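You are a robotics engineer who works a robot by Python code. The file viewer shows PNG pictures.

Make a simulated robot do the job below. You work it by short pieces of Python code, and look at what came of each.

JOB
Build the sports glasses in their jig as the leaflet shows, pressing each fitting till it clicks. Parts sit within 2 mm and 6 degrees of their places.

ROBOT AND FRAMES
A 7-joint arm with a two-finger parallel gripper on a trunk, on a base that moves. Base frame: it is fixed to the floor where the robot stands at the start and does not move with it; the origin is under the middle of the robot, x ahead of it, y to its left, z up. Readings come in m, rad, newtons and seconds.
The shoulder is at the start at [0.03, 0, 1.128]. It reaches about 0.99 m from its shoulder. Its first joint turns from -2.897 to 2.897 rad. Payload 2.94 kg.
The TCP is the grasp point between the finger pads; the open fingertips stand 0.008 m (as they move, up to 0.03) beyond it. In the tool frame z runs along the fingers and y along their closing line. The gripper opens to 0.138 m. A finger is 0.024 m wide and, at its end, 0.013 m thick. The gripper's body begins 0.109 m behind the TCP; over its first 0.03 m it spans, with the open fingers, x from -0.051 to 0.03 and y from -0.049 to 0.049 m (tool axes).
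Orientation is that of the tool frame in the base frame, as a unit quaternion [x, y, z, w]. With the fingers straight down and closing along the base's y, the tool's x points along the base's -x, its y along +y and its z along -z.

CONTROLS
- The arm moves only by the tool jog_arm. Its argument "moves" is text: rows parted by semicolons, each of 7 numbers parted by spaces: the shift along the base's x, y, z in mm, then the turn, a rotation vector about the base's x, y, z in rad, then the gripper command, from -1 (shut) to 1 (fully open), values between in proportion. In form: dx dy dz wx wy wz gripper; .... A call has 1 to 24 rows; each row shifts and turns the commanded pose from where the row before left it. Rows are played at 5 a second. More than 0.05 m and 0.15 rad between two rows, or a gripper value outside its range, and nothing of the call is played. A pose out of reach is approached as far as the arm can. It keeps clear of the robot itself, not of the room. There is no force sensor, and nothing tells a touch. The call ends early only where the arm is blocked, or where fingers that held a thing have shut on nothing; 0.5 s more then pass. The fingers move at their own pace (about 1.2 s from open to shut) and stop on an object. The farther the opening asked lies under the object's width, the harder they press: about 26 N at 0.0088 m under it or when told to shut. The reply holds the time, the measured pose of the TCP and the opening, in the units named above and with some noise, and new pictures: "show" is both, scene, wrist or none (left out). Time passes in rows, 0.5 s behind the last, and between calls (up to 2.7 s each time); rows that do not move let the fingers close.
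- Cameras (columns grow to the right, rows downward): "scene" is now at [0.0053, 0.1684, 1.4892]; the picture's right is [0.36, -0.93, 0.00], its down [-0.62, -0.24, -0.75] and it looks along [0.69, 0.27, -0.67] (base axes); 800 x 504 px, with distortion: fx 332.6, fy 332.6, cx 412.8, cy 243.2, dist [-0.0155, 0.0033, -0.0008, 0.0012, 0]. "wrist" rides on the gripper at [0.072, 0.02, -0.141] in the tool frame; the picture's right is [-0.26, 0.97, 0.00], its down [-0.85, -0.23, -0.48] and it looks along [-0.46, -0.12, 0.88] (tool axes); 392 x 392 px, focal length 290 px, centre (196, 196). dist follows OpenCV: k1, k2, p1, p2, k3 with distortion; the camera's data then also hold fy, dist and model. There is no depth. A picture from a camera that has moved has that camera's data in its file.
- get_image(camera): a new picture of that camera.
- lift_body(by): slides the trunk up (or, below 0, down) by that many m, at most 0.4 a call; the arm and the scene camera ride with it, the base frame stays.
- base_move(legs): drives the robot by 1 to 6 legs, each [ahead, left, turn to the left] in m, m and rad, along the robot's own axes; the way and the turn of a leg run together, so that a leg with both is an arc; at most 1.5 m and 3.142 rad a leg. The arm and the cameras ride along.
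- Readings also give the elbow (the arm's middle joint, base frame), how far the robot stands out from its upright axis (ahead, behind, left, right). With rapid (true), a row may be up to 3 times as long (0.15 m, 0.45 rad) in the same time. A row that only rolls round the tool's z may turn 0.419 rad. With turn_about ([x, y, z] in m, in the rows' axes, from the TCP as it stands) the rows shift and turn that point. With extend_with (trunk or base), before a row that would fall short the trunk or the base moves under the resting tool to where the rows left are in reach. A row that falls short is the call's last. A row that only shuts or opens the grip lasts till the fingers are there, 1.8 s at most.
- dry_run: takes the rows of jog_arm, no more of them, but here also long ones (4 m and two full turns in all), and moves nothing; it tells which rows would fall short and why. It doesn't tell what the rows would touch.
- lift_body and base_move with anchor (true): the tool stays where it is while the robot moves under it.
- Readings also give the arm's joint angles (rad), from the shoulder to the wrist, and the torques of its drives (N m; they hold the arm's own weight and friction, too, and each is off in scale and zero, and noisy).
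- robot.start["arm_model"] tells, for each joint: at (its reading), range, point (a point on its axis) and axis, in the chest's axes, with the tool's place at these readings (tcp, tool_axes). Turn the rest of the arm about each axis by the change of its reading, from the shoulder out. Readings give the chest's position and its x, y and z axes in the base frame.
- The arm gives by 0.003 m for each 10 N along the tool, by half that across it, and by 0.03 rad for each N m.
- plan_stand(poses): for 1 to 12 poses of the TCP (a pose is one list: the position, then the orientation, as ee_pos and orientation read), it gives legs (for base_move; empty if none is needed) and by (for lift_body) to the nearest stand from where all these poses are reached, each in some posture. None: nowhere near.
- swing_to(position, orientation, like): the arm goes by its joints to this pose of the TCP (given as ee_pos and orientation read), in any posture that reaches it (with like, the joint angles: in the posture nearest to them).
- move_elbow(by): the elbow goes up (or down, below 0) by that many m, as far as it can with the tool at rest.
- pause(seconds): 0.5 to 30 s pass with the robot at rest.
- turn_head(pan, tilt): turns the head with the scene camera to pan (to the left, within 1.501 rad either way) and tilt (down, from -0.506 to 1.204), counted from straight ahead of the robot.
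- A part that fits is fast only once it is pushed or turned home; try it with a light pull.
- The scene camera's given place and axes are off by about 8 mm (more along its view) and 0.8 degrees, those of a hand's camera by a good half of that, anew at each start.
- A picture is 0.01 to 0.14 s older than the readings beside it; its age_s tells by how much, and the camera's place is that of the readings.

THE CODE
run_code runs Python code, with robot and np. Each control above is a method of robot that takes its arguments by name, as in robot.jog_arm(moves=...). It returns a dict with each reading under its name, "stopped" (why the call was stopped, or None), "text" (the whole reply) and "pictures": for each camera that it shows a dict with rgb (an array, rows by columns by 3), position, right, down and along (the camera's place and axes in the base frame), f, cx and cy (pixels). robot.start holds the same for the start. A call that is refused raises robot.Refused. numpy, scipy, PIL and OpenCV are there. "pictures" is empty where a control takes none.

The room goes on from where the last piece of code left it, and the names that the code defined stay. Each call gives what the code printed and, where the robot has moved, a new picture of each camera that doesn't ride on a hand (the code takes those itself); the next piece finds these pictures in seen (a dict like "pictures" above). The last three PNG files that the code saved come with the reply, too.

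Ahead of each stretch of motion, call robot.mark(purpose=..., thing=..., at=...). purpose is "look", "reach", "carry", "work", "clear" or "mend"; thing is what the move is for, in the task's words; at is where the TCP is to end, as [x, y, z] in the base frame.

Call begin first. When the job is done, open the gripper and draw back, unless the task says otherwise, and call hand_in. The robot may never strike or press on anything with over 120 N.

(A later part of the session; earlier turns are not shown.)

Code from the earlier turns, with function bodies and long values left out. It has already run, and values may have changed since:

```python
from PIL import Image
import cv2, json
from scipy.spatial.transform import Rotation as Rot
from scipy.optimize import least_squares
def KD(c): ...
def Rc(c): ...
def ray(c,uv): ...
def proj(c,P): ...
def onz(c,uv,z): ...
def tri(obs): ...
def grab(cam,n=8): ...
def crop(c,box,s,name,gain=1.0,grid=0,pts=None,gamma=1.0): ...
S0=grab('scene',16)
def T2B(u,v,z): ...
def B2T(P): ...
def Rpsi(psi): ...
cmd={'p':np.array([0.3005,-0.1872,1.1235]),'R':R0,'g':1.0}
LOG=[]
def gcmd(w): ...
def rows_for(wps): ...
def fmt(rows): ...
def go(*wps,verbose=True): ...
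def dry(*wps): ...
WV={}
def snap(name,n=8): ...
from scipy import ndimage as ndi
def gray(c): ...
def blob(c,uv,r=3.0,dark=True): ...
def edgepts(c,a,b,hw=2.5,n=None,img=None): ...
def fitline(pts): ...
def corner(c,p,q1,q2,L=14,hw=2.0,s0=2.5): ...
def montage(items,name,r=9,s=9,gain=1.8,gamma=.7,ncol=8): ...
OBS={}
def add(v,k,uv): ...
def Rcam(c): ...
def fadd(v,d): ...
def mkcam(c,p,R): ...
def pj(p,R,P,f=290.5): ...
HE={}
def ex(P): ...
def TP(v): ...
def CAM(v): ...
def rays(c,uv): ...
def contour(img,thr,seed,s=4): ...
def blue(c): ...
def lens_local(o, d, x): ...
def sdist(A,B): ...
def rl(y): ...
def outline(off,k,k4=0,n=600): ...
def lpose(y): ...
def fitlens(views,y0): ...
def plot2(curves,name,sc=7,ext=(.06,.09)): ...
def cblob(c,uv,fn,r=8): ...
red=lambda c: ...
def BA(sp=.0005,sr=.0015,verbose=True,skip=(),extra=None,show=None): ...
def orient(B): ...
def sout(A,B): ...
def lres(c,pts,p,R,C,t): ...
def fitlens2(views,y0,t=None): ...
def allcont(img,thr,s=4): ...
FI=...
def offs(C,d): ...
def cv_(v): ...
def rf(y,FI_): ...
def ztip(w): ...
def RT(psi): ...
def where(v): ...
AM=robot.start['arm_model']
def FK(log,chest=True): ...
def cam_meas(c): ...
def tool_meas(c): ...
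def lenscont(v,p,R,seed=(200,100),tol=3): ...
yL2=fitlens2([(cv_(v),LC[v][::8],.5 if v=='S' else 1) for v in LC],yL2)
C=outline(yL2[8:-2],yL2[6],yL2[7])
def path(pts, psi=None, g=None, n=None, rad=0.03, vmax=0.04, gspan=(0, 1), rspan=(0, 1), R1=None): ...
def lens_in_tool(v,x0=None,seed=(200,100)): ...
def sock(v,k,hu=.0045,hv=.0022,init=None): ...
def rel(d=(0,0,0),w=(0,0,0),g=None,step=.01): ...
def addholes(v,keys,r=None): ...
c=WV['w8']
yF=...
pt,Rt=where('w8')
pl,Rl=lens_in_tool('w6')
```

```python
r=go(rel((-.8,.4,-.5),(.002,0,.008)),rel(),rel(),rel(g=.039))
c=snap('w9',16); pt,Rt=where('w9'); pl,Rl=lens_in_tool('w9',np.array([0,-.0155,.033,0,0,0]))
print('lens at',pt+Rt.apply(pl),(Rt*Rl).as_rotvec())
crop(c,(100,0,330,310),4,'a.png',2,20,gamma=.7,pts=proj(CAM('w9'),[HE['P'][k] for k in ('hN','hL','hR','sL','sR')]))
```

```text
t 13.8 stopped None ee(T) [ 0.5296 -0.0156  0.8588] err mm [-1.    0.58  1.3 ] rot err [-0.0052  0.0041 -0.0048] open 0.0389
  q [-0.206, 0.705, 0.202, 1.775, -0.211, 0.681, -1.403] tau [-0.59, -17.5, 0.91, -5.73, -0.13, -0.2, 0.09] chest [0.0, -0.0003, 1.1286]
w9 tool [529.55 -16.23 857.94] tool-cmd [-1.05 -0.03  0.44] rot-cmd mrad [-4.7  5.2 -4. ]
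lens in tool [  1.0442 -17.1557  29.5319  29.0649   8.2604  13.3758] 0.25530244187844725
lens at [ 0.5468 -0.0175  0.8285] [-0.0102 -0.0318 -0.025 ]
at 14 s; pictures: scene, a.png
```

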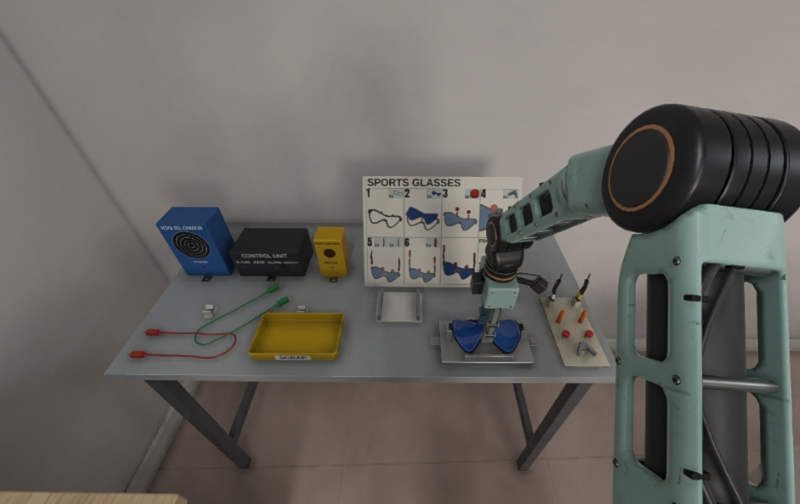

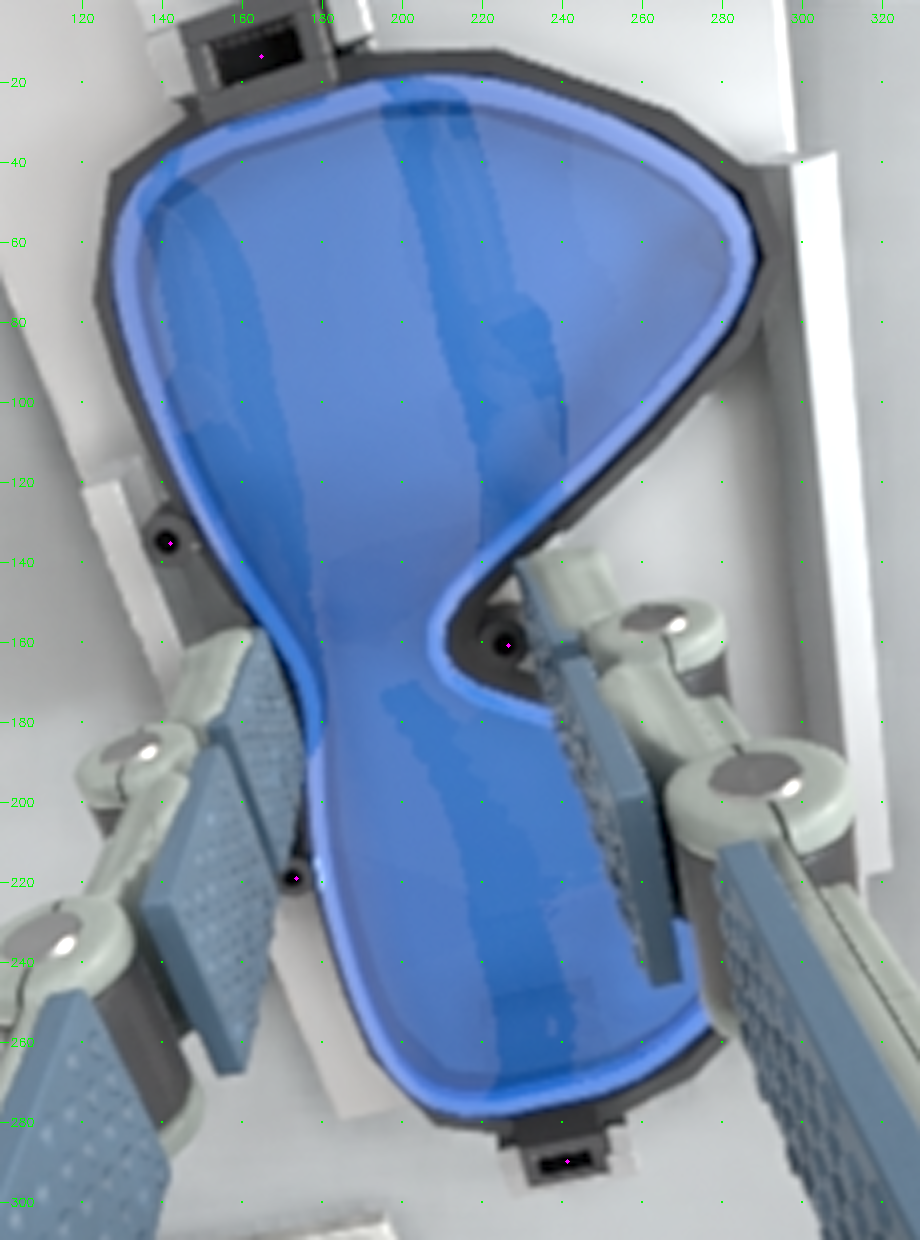

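```python
def edgesearch(c,uv,nrm,hw=2.5,wts=(1,1,1),pol=None):
    s=np.arange(-hw,hw+.01,.125); P=uv[:,None,:]+s[None,:,None]*nrm[:,None,:]
    pr=np.stack([ndi.map_coordinates(c['rgbf'][...,k],[P[...,1],P[...,0]],order=3,mode='nearest') for k in range(3)],-1)
    D=np.gradient(pr,axis=1)*8
    G=np.linalg.norm(D*np.array(wts),axis=2) if pol is None else np.clip(D@np.array(pol),1e-6,None)
    k=G.argmax(1); gm=G.max(1); w=np.clip(G-.6*gm[:,None],0,None)*(abs(s[None]-s[k][:,None])<1.3)
    off=(w*s).sum(1)/w.sum(1); ok=(k>2)&(k<len(s)-3)
    return uv+off[:,None]*nrm,gm*ok
def normals(uv):
    T=np.roll(uv,-1,0)-np.roll(uv,1,0); N=np.c_[T[:,1],-T[:,0]]*orient(uv); return N/np.linalg.norm(N,axis=1)[:,None]
from matplotlib.path import Path
```

```text
Traceback (most recent call last):
  File "code32", line 12, in <module>
    from matplotlib.path import Path
ModuleNotFoundError: No module named 'matplotlib'
at 14 s; pictures: none, as the robot has not moved
```

```python
def fingermask(v,uv,pad=.002):
    # True where uv is hidden by (or close to) a finger
    w=WV[v]['log']['opening']; zt=ztip(w); c=mkcam(WV[v],HE['pc'],HE['Rc']); m=np.zeros((392,392),np.uint8)
    for sy in (-1,1):
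        for (y0,y1,z0,z1,hx) in [(0,.012,0,.033,.012),(.001,.021,.03,.048,.012),(.001,.016,.033,.07,.012),(.005,.024,.062,.084,.012),(.006,.02,.075,.125,.012)]:
            B=[[sx*(hx+pad),sy*(w/2+y),zt-z] for sx in(-1,1) for y in (y0-pad,y1+pad) for z in (z0-pad,z1)]
            cv2.fillConvexPoly(m,cv2.convexHull(proj(c,B).round().astype(np.int32)),1)
    i=uv.round().astype(int); out=(i<3).any(1)|(i[:,0]>388)|(i[:,1]>380-.14*i[:,0]); i=np.clip(i,0,391)
    return out|(m[i[:,1],i[:,0]]>0)
def lensedges(v,p,R,hw=2.5):
    uv=proj(CAM(v),p+R.apply(C)); N=normals(uv); k,g=edgesearch(WV[v],uv[::2],N[::2],hw); return k[(g>8)&~fingermask(v,k,.001)]
def lenspose(v,p,R):
    for it in range(2):
        k=lensedges(v,p,R); cam=CAM(v)
        s=least_squares(lambda x: lres(cam,k,x[:3],Rot.from_rotvec(x[3:]),C,yL2[-2])-yL2[-1],np.r_[p,R.as_rotvec()],x_scale=.001,loss='cauchy',f_scale=.4)
        p,R=s.x[:3],Rot.from_rotvec(s.x[3:])
    print(v,'lens',(s.x*1000).round(1),'mid',((p+R.apply([-.033,0,0]))*1000).round(1),np.median(abs(s.fun)).round(2),len(k)); return p,R
addholes('w9',['hR','hL','hN','sL','sR']); del OBS[('w8','hL')]
BA(sp=.0004,sr=.001,extra=ex,show=2); SC=HE['sc']
p,R=lpose(yL2)
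yL2=fitlens2([(CAM(v),lensedges(v,p,R),1) for v in ('w2','w3','w4','w5')],yL2); C=outline(yL2[8:-2],yL2[6],yL2[7]); print(C.max(0),C.min(0),C[300])
yF=least_squares(rf,yF,args=({v:k[::8] for v,k in FI.items()},),x_scale=[.001,.001,.001,.01,.001,.001,.05],loss='cauchy',f_scale=.5).x;print('seat',yF)
p8,R8=lenspose('w8',np.array([.5463,-.0161,.8319]),Rot.from_rotvec([-.005,0,-.013]))
p9,R9=lenspose('w9',np.array([.5468,-.0175,.828]),Rot.from_rotvec([-.01,-.03,-.025]))
where('w9')
Cf=yF[:3]+Rot.from_rotvec([0,0,yF[3]]).apply(C+[0,0,.001])
crop(WV['w9'],(110,0,310,200),6,'a.png',3,20,gamma=.7,pts=proj(CAM('w9'),Cf[::8]))
```

```text
hR [-0.87 -0.23]
hL [-0.77  0.02]
hN [-0.68 -0.22]
w9 sL size [8.6382 3.3727] shift [0.2612 0.3368 0.    ]
w9 sR size [8.9138 4.2469] shift [ 0.3041 -0.4961  0.    ]
cost 27.74746100561618 HE [-2.3988 -4.3238  3.1244 -4.4186  0.3764 -3.1493] sd [0.3317 0.2533 0.8235 1.5725 1.258  0.8554] scene [ 2.8657  4.15    9.428  17.9346 11.1049  0.8408]
w8 [-0.46  0.16 -0.37 -0.18  0.34  0.38]  ee- [0.29 0.53 0.46]  cmd- [ 0.16 -0.47 -0.94]
w9 [-0.2   0.3  -0.45 -0.1   0.09 -0.12]  ee- [0.26 0.31 1.32]  cmd- [ 1.25 -0.27  0.02]
hL [557.7   14.51 831.34] [0.3  0.28 0.98]
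hN [513.7  -15.38 827.5 ] [0.25 0.25 0.99]
hR [557.47 -45.55 831.28] [0.3  0.25 0.98]
jBL [572.88  88.49 811.47] [0.56 0.62 1.42]
jFL [459.26  89.75 808.94] [0.33 0.58 1.52]
jFR [ 457.81 -119.93  808.93] [0.47 0.58 1.47]
sL [524.61  66.19 855.46] [0.24 0.34 0.93]
sR [523.67 -97.01 855.41] [0.27 0.28 0.95]
tBL [ 646.79 -187.99  808.99] [2.44 0.88 2.66]
tFL [ 451.38 -188.2   804.43] [0.84 0.64 1.81]
tFR [ 450.6  -291.7   804.29] [0.89 0.97 1.8 ]
tipW [ 626.16 -206.45  922.98] [1.67 0.76 1.56]
tipY [ 625.43 -274.27  922.98] [1.68 1.03 1.55]
finger [11.9445 11.4031  0.4432  1.8068 32.6099] [(0.1379, np.float64(7.95)), (0.0994, np.float64(22.54)), (0.0523, np.float64(29.36))]
big res [(('w3', 'l67'), array([0.2, 0.9])), (('S', 'jBL'), array([0.2, 0.8]))]
[  0.6565   0.1888   0.8175  -0.0098  -0.008   -0.0001   2.6727 227.7864] [0.0008 0.0417] 0.578448353079978
[0.0067 0.0756 0.0227] [-0.0735 -0.0756  0.    ] [-0.0227  0.      0.    ]
seat [ 0.5458 -0.0154  0.8214 -0.0038  0.0023  0.0019  0.9643]
w8 lens [546.2 -16.4 832.9 -20.4  12.5 -13. ] mid [513.2 -15.9 833.3] 0.16 173
w9 lens [546.6 -17.1 827.8 -20.1 -28.7 -25.7] mid [513.6 -16.2 826.9] 0.25 217
w9 tool [529.35 -15.93 857.48] tool-cmd [-1.25  0.27 -0.02] rot-cmd mrad [-4.8  5.3 -4.1]
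at 14 s; pictures: a.png
```

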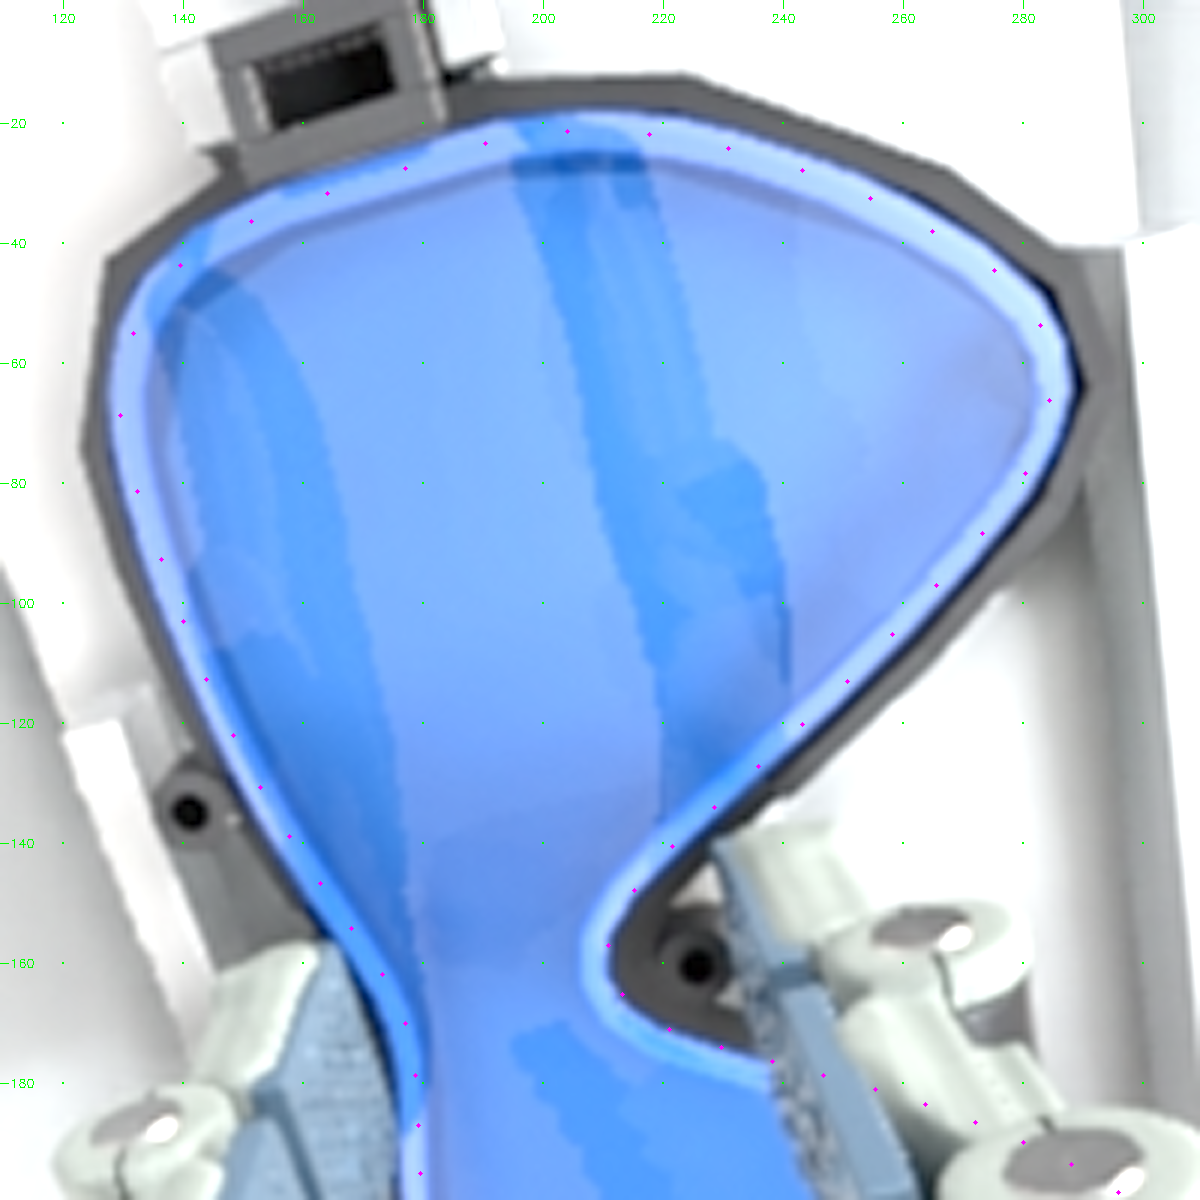

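```python
HOLD=(None,None,None,1)
def G(w): return (None,None,gcmd(w),1)
robot.mark(purpose='work',thing='lens',at=list(T2B(.528,-.0154,.856)))
r=go(rel((-1.0,.4,-1.2),(.002,0,.008)),rel((-1.7,.4,-2),(.002,0,.010)))
c=snap('w10',16); addholes('w10',['hR','hN','sL','sR'])
BA(sp=.0004,sr=.001,extra=ex,verbose=False); where('w10')
p10,R10=lenspose('w10',p9-[.001,0,.001],R9)
crop(WV['w10'],(110,0,310,300),4,'a.png',3,20,gamma=.7,pts=proj(CAM('w10'),Cf[::8]))
```

```text
t 14.3 stopped None ee(T) [ 0.5291 -0.0156  0.8589] err mm [0.16 0.17 3.4 ] rot err [ 0.0001 -0.0031  0.0008] open 0.0389
  q [-0.195, 0.702, 0.211, 1.784, -0.209, 0.667, -1.419] tau [-0.31, -15.06, 0.62, -4.48, -0.06, 0.11, -0.07] chest [-0.0002, -0.0005, 1.1287]
hR [-0.94 -0.22]
hN [-0.74 -0.01]
w10 sL size [8.489  3.2776] shift [ 0.8226 -0.0573  0.    ]
w10 sR size [8.7116 3.9418] shift [ 0.4974 -0.1381  0.    ]
w10 tool [528.87 -15.91 857.7 ] tool-cmd [-0.03 -0.11  2.2 ] rot-cmd mrad [ 0.5 -2.1 -0.4]
w10 lens [546.3 -17.  827.7 -16.1 -23.4 -24.6] mid [513.3 -16.2 826.9] 0.25 212
at 14 s; pictures: scene, a.png
```

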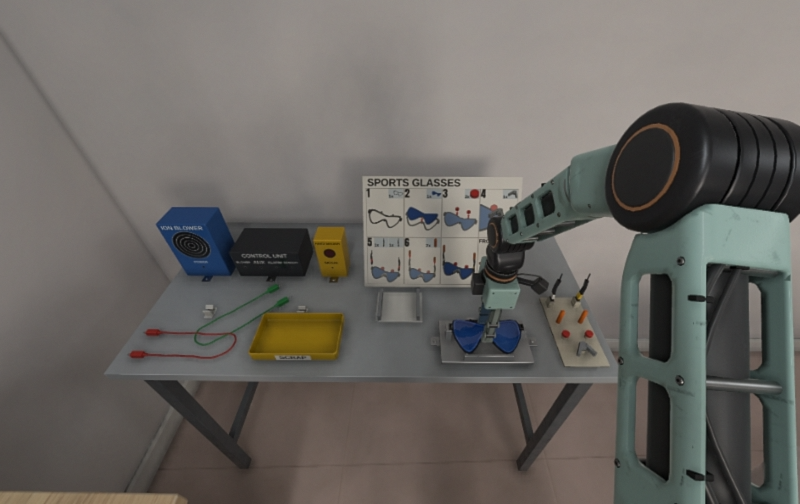

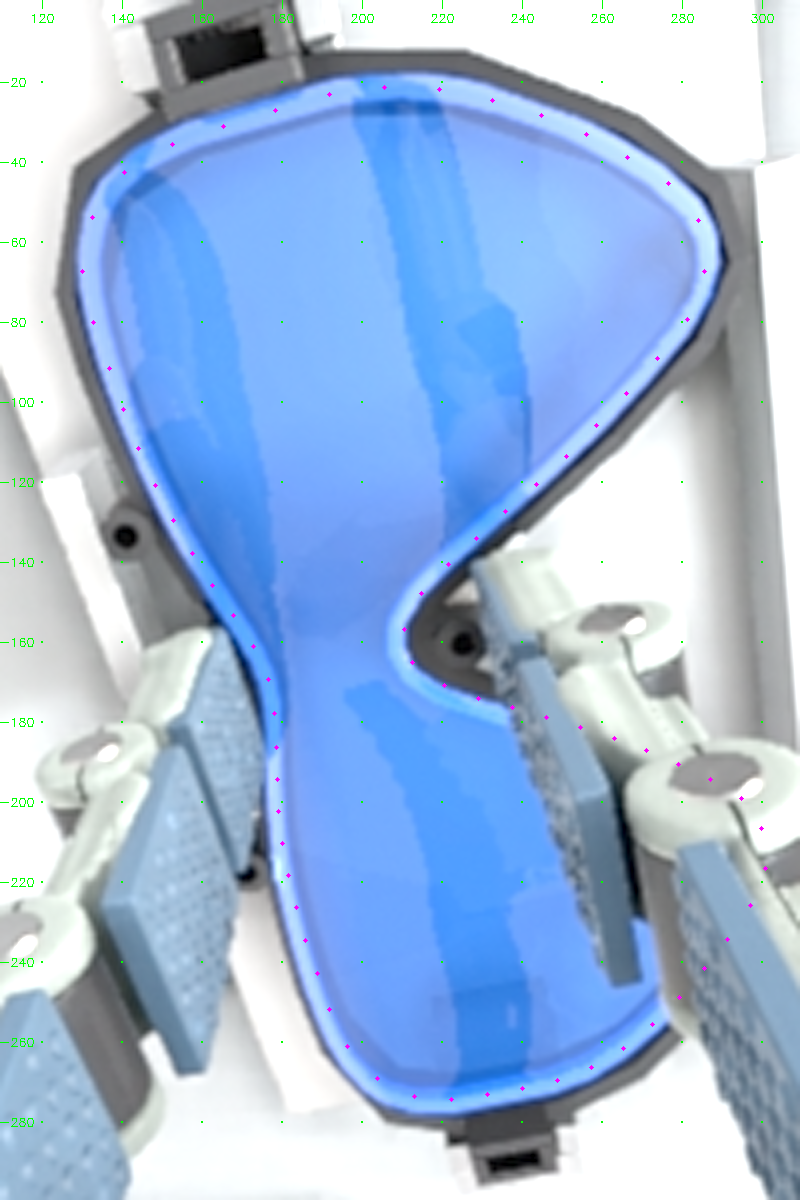

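```python
P1,r1=tri([(CAM('w5'),(294.3,47.7)),(CAM('w4'),(258.7,61.2)),(CAM('w3'),(230.3,227.2))]);P2,r2=tri([(CAM('w5'),(295.7,62.3)),(CAM('w4'),(260.6,72.5)),(CAM('w3'),(235.6,231.4))])
print(P1,r1,P2,r2)
p,R=lpose(yL2); q=R.inv().apply(P2-p); print(q, yL2[6]*q[1]**2+yL2[7]*q[1]**4-q[2])
crop(WV['w7'],(130,275,230,345),8,'a.png',1.5,10,pts=proj(CAM('w7'),[P1,P2]))
def ortho(v,box,zf,sc=8,gain=2.5,gamma=.7):
    cam=cv_(v) if isinstance(v,str) else v
    us=np.arange(box[1],box[0],-.001/sc);vs=np.arange(box[3],box[2],-.001/sc); VV,UU=np.meshgrid(vs,us); ZZ=zf(UU,VV) if callable(zf) else UU*0+zf
    uv=proj(cam,np.c_[UU.ravel(),VV.ravel(),ZZ.ravel()]).reshape(*UU.shape,2).astype(np.float32)
    a=cv2.remap(cam['rgbf'].astype(np.float32),uv[...,0],uv[...,1],cv2.INTER_CUBIC)
    return np.ascontiguousarray((255*(np.clip(a*gain,0,255)/255)**gamma).astype(np.uint8))
zf=lambda U_,V_: .826+yL2[6]*(V_+.0154)**2+yL2[7]*(V_+.0154)**4
box=(.465,.562,-.1,.07)
Image.fromarray(ortho('w10',box,zf)).save('b.png');Image.fromarray(ortho('w2',box,zf,gain=4)).save('c.png')
```

```text
[0.5766 0.1365 0.8224] [array([-0.6,  0.4]), array([ 0.8, -0. ]), array([-0.4, -0. ])] [0.5766 0.144  0.8225] [array([-0.5,  0.5]), array([ 0.6, -0.2]), array([-0.2,  0. ])]
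[-0.0794 -0.0456  0.0047] 0.001882071480416747
at 14 s; pictures: a.png, b.png, c.png
```

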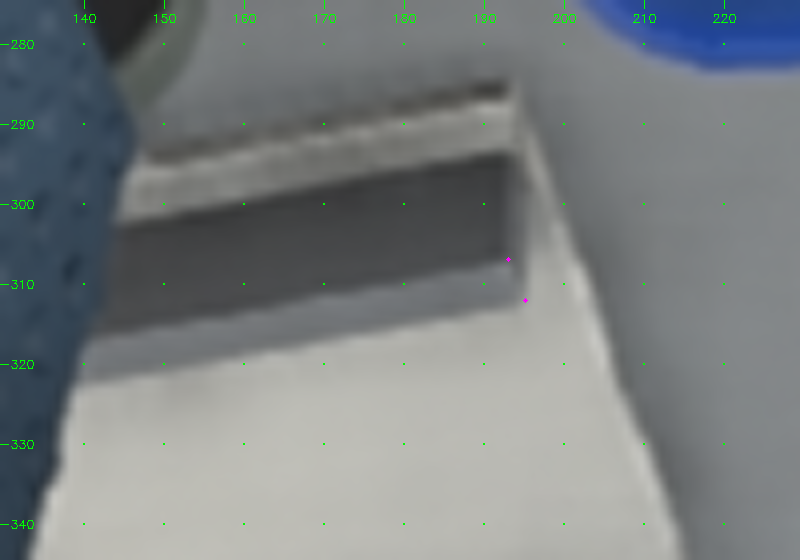

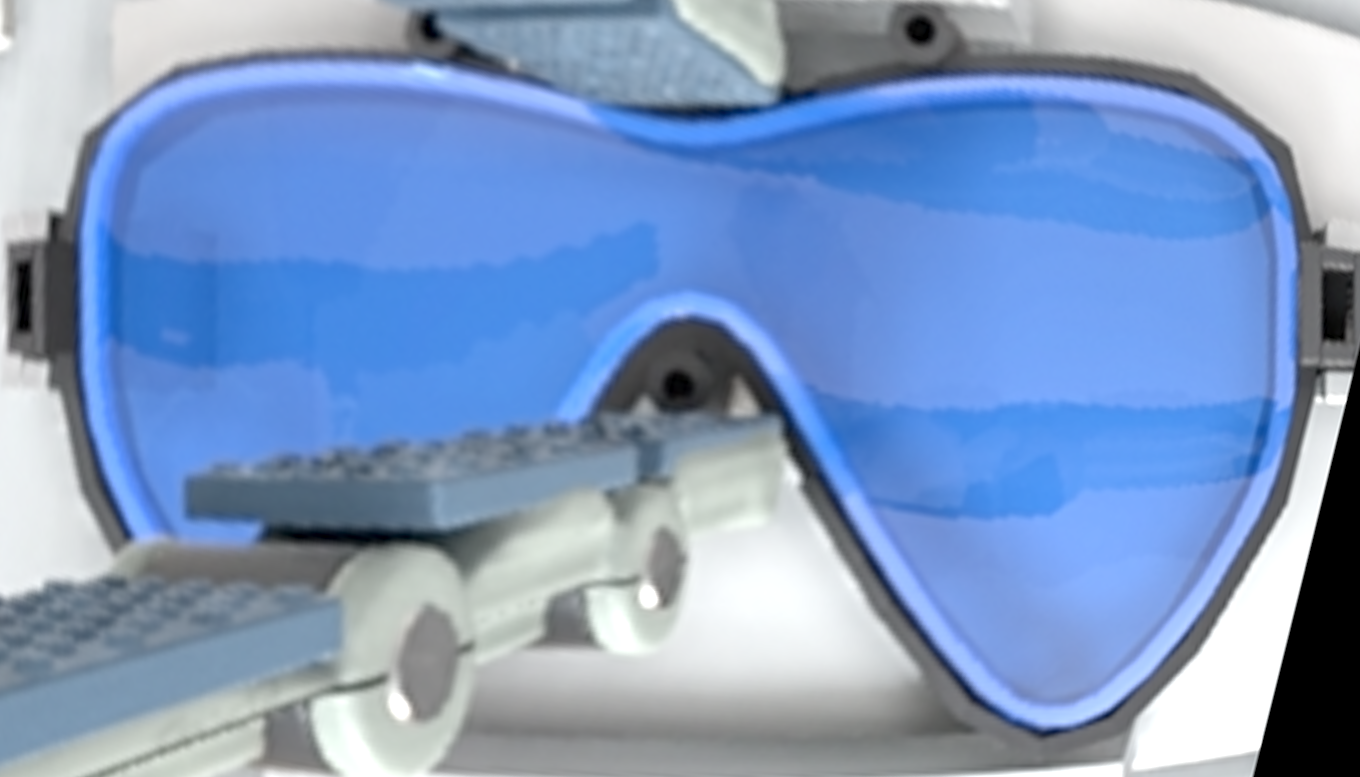

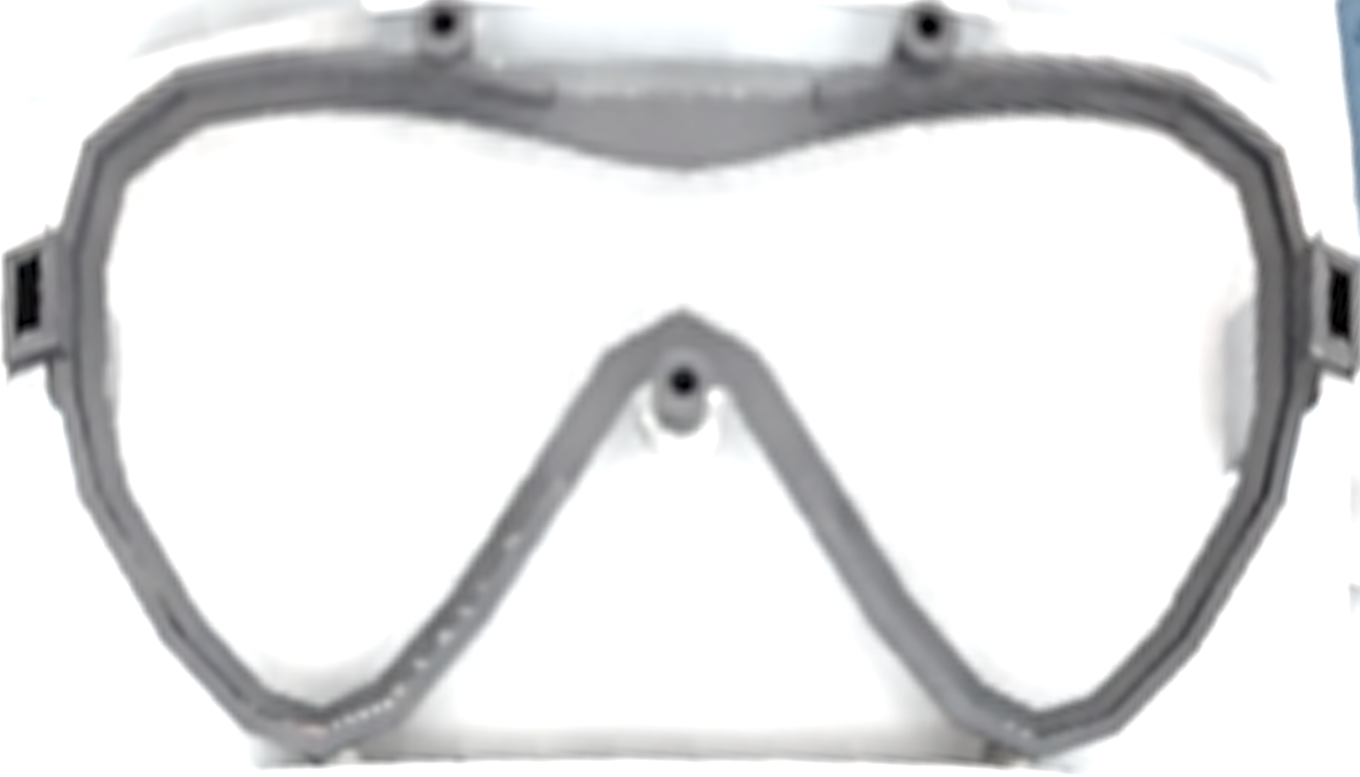

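```python
r=go(rel((-.2,0,1.7)),rel((-1.3,.2,1.7)))
c=snap('w11',16); addholes('w11',['hR','hN','sL','sR'])
BA(sp=.0004,sr=.001,extra=ex,verbose=False); where('w11')
p11,R11=lenspose('w11',p10-[.001,0,.001],R10)
Image.fromarray(ortho('w11',box,zf)).save('b.png')
```

```text
t 15.0 stopped None ee(T) [ 0.5269 -0.0151  0.8577] err mm [-0.7   0.49  0.5 ] rot err [-0.0022  0.0002  0.0025] open 0.0389
  q [-0.197, 0.698, 0.209, 1.791, -0.211, 0.667, -1.419] tau [-0.38, -17.88, 0.88, -5.64, -0.05, -0.1, 0.06] chest [0.0, -0.0003, 1.1286]
hR [ 0.05 -0.06]
hN [-0.   -0.01]
w11 sL size [8.2684 3.292 ] shift [-0.2686 -0.027   0.    ]
w11 sR size [8.9631 4.2247] shift [ 0.1416 -0.1596  0.    ]
w11 tool [527.13 -15.63 857.26] tool-cmd [-0.47 -0.03  0.06] rot-cmd mrad [-1.5  0.2 -0.4]
w11 lens [545.3 -15.9 825.7 -21.6   3.3  -6.7] mid [512.3 -15.7 825.8] 0.23 216
at 15 s; pictures: scene, b.png
```

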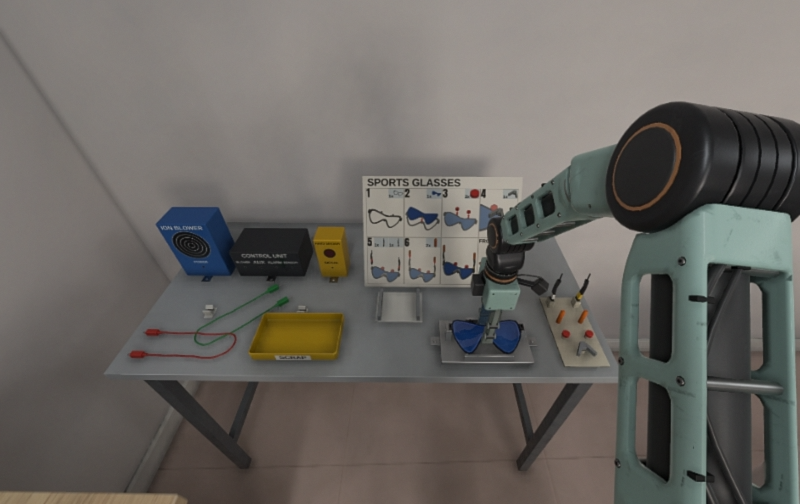

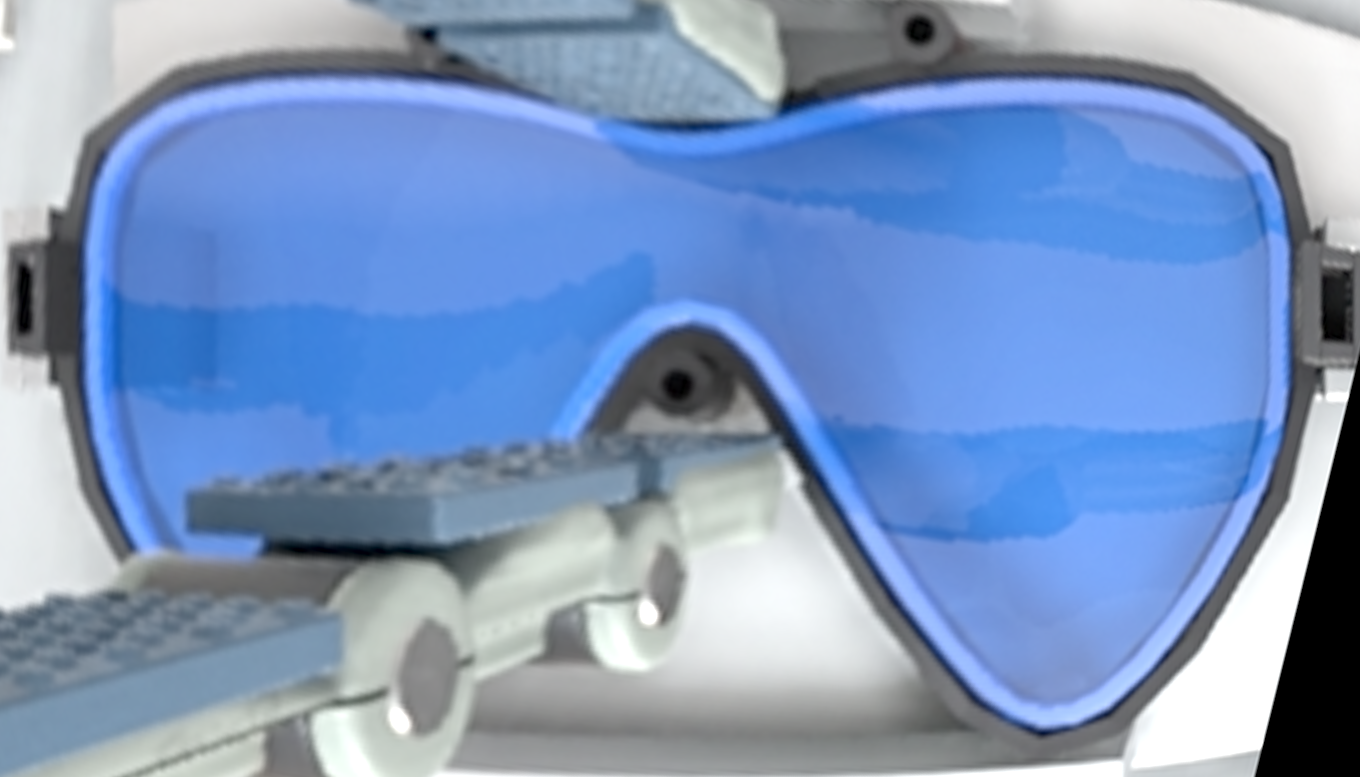

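```python
def JAC(log):
    q=np.array(log['joint angles'])-np.array(AM['at']); R=Rot.identity(); t=np.zeros(3); ax=[];pt=[]
    for i in range(7):
        a=np.array(AM['axis'][i]);p=np.array(AM['point'][i]); ax.append(R.apply(a));pt.append(R.apply(p)+t)
        r=Rot.from_rotvec(a*q[i]); t=R.apply(p-r.apply(p))+t; R=R*r
    tcp=R.apply(AM['tcp'])+t+[0,0,-.028]
    return B2T(np.array([np.cross(a,tcp-p) for a,p in zip(ax,pt)]))
def force(log,base):
    J=JAC(log); F=np.linalg.lstsq(J,-(np.array(log['joint torques'])-np.array(base['joint torques'])),rcond=None)[0]; print('force on tool ~',F.round(1)); return F
base=LOG[-1]
robot.mark(purpose='work',thing='lens',at=list(T2B(.533,-.0154,.853)))
r=go((T2B(.530,-.0154,.866),None,gcmd(.030),.02),(T2B(.533,-.0154,.866),None,gcmd(.012),.02),(T2B(.533,-.0154,.862),None,-1,.02),(T2B(.533,-.0154,.845),None,-1,.0045))
force(LOG[-1],base)
c=snap('w12',16); addholes('w12',['hR','sL','sR'])
BA(sp=.0004,sr=.001,extra=ex,verbose=False); where('w12')
p12,R12=lenspose('w12',p11-[0,0,.001],R11)
crop(c,(100,0,320,320),4,'a.png',2.2,20,gamma=.7)
```

```text
t 16.7 stopped None ee(T) [ 0.533  -0.0145  0.8519] err mm [0.04 0.91 6.9 ] rot err [-0.0016 -0.0042  0.0008] open 0.0
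  q [-0.201, 0.723, 0.208, 1.766, -0.218, 0.665, -1.414] tau [-0.43, -10.2, 0.5, -3.39, -0.18, -0.72, 0.08] chest [-0.0006, -0.0002, 1.1274]
force on tool ~ [-3.1 -0.4 17. ]
hR [ 0.57 -0.08]
w12 sL size [6.9843 3.4342] shift [ 0.736  -1.5149  0.    ]
w12 sR size [8.6948 4.1801] shift [0.2452 0.5716 0.    ]
w12 tool [532.83 -15.41 852.12] tool-cmd [-0.17 -0.01  7.12] rot-cmd mrad [-2.1 -3.1  1.3]
w12 lens [545.  -15.4 825.2 -11.1   6.6   2.5] mid [512.  -15.5 825.4] 0.25 197
at 17 s; pictures: scene, a.png
```

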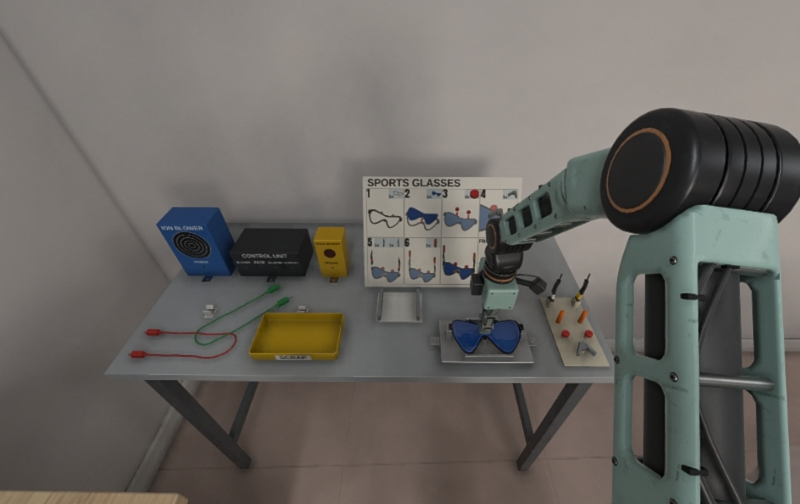

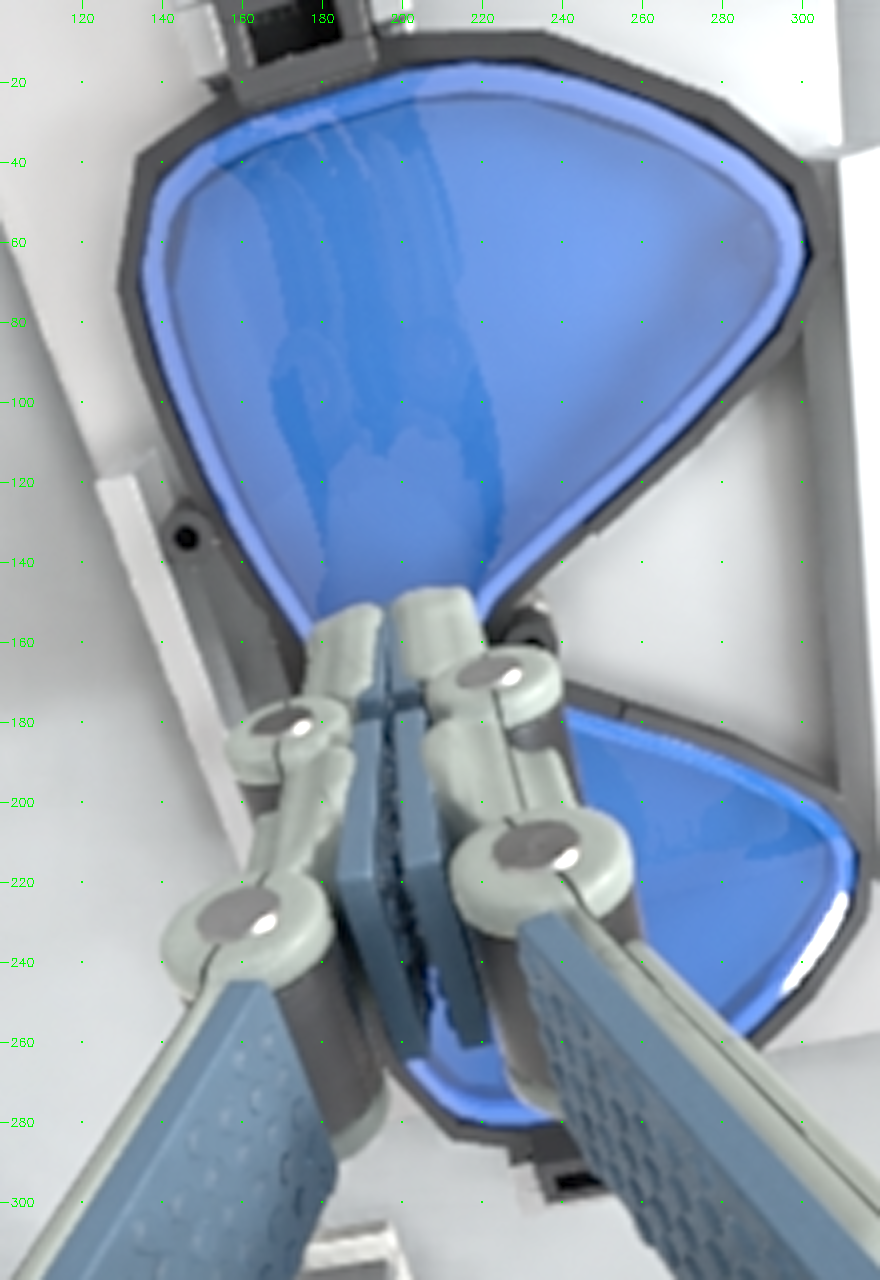

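```python
del OBS[('w12','sL')]
r=go(rel((0,0,-5.5),step=.003))
force(LOG[-1],base)
c=snap('w13',16); addholes('w13',['hR','sR'])
BA(sp=.0004,sr=.001,extra=ex,verbose=False); where('w12'); where('w13')
p11,R11=lenspose('w11',p11,R11);p12,R12=lenspose('w12',p12,R12);p13,R13=lenspose('w13',p12,R12)
a=[cv2.resize(WV[v]['rgbf'][0:170,110:320],None,fx=4,fy=4,interpolation=cv2.INTER_CUBIC) for v in ('w11','w13')]
Image.fromarray((255*(np.clip(np.vstack(a)*2.8,0,255)/255)**.7).astype(np.uint8)).save('a.png')
```

```text
t 17.3 stopped None ee(T) [ 0.533  -0.0145  0.8517] err mm [ 0.04  0.91 12.2 ] rot err [-0.0044 -0.0037  0.0008] open 0.0
  q [-0.202, 0.724, 0.208, 1.765, -0.22, 0.665, -1.412] tau [-0.3, -5.44, 0.06, -2.04, -0.21, -1.48, 0.06] chest [-0.0011, -0.0002, 1.1291]
force on tool ~ [-5.6 -0.3 28. ]
hR [0.56 0.73]
w13 sR size [8.6463 4.3439] shift [0.2528 0.6117 0.    ]
w12 tool [533.04 -15.38 851.47] tool-cmd [0.04 0.02 6.47] rot-cmd mrad [-2.1 -3.1  0.3]
w13 tool [532.94 -15.34 851.78] tool-cmd [-0.06  0.06 12.28] rot-cmd mrad [-3.6 -3.4  0.2]
w11 lens [545.4 -15.9 825.6 -21.4   4.8  -6.6] mid [512.4 -15.7 825.7] 0.24 215
w12 lens [545.2 -15.4 824.6 -11.2   6.4   1.3] mid [512.2 -15.5 824.8] 0.25 197
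w13 lens [545.1 -15.4 825.  -12.7   7.    1.2] mid [512.1 -15.5 825.2] 0.24 197
at 17 s; pictures: scene, a.png
```

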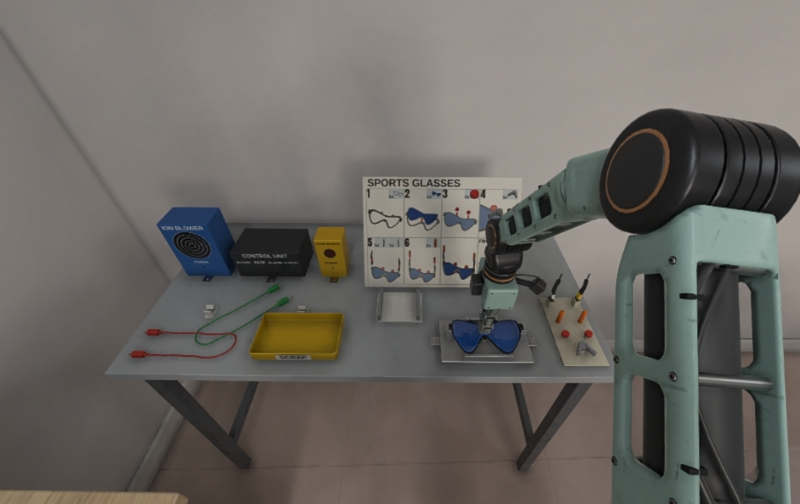

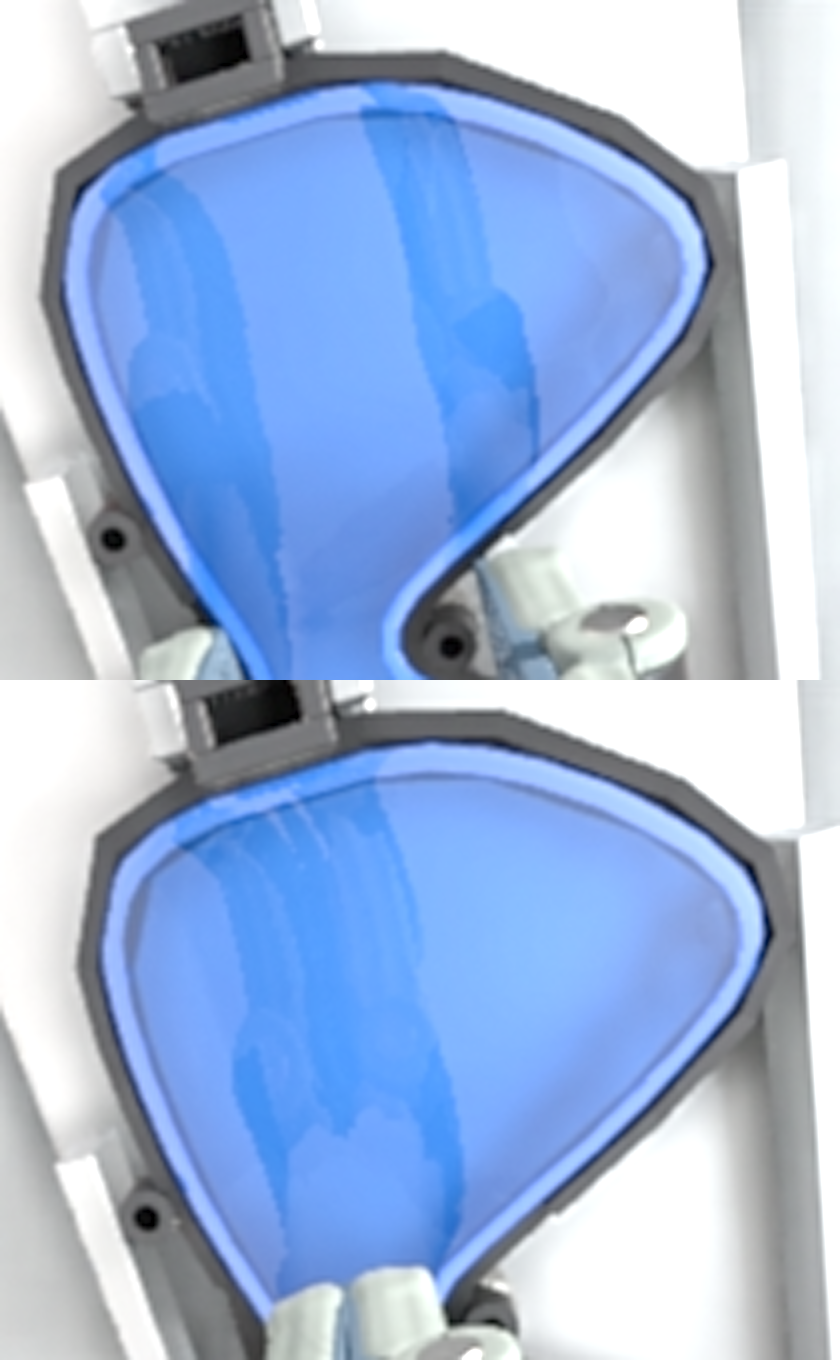

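```python
SC=HE['sc']
for k,(a,b,c_) in {'redL':((565.6,333.5),(332.4,216),(146.3,215.3)),'redR':((588.8,333.5),(303.9,230.6),(106,227))}.items():
    o=[(SC,cblob(S0,a,red,7)),(CAM('w0'),cblob(WV['w0'],b,red,8)),(CAM('w1'),cblob(WV['w1'],c_,red,11))]
    print(k,tri(o))
for k,(a,b,c_) in {'oLtop':((562.6,311.3),(348.8,241.5),(157.2,255.8)),'oRtop':((585.5,311.2),(319.5,255),(116.3,266.8)),'oLbot':((557.6,321.5),(338.8,228.5),(160.8,236.3)),'oRbot':((579.7,321.3),(311.8,242.3),(123.6,246.6)),'nose':((583.5,346),(308.3,212),(113,201))}.items():
    print(k,tri([(SC,a),(CAM('w0'),b),(CAM('w1'),c_)]))
ct=mkcam(WV['w12'],HE['pc'],HE['Rc'])
crop(WV['w12'],(170,135,230,195),14,'a.png',2,5,gamma=.8,pts=proj(ct,[[.012,0,z] for z in (.027,.025,.023,.027-.0326)]))
```

```text
redL (array([ 0.5259, -0.2123,  0.8213]), [array([-0.1, -0.1]), array([-0., -0.]), array([-0.1, -0.1])])
redR (array([ 0.5256, -0.2685,  0.8211]), [array([-0.1, -0. ]), array([0. , 0.1]), array([-0.2, -0.2])])
oLtop (array([ 0.5708, -0.2124,  0.8474]), [array([-0., -0.]), array([-0. , -0.2]), array([-0.1,  0.2])])
oRtop (array([ 0.5698, -0.268 ,  0.8478]), [array([-0.1,  0.2]), array([0.1, 0.5]), array([-0.1, -0.2])])
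oLbot (array([ 0.5716, -0.2127,  0.8058]), [array([ 0. , -0.2]), array([-0.1, -0.3]), array([-0. ,  0.1])])
oRbot (array([ 0.5712, -0.2685,  0.8063]), [array([-0. , -0.1]), array([-0.1, -0.2]), array([-0.1,  0.2])])
nose (array([ 0.4946, -0.2436,  0.8177]), [array([-0.2, -0.4]), array([-0.2, -0.2]), array([-0.4, -0.4])])
at 17 s; pictures: a.png
```

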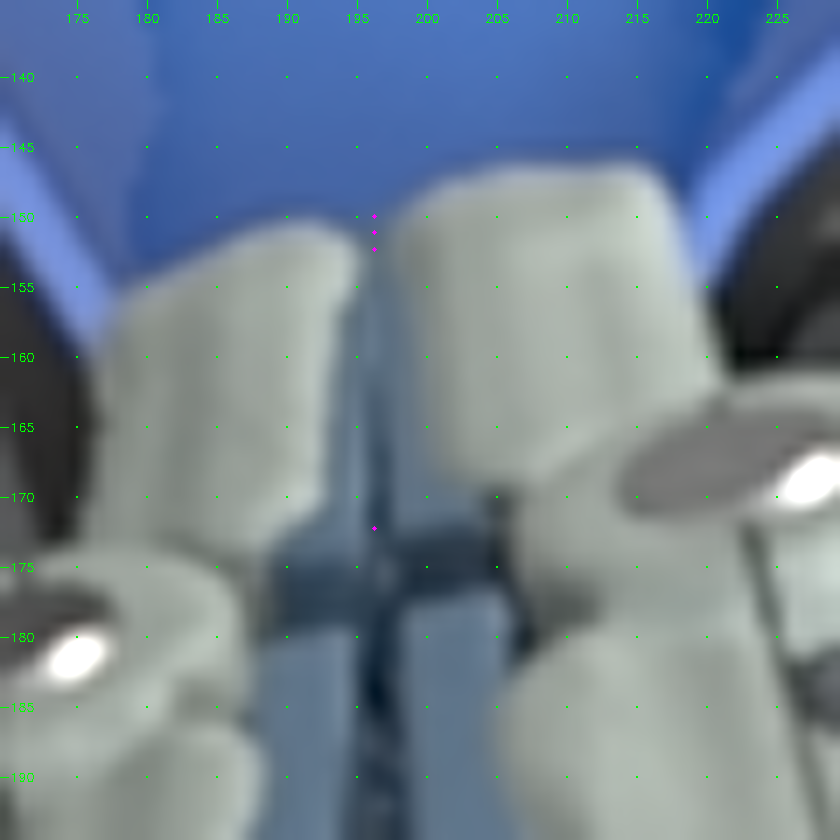

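```python
robot.mark(purpose='reach',thing='first red pad',at=list(T2B(.526,-.2123,.848)))
r=go(*path([(.533,-.0154,.90),(.526,-.2123,.905),(.526,-.2123,.872)],psi=np.pi/2-.005,g=.028,gspan=(.25,.8),rad=.035))
c=snap('w14',16); where('w14')
crop(c,(0,0,392,392),3,'a.png',1.5,20,pts=proj(CAM('w14'),[[.5259,-.2123,.8213],[.5256,-.2685,.8211]]+[HE['P'][k] for k in ('sR','tipW','tipY','tFL','tFR','jFR')]))
```

```text
t 19.8 stopped None ee(T) [ 0.5249 -0.2093  0.8724] err mm [-1.06  2.99  0.4 ] rot err [-0.0011  0.0017  0.0025] open 0.0277
  q [0.152, 0.747, 0.197, 1.63, -0.192, 0.785, -1.806] tau [-0.51, -19.43, 0.97, -6.0, -0.09, -0.13, 0.07] chest [0.0012, 0.0008, 1.1271]
w14 tool [ 526.22 -210.03  871.44] tool-cmd [ 0.22  2.27 -0.56] rot-cmd mrad [-1.3  1.9  1.7]
at 20 s; pictures: scene, a.png
```

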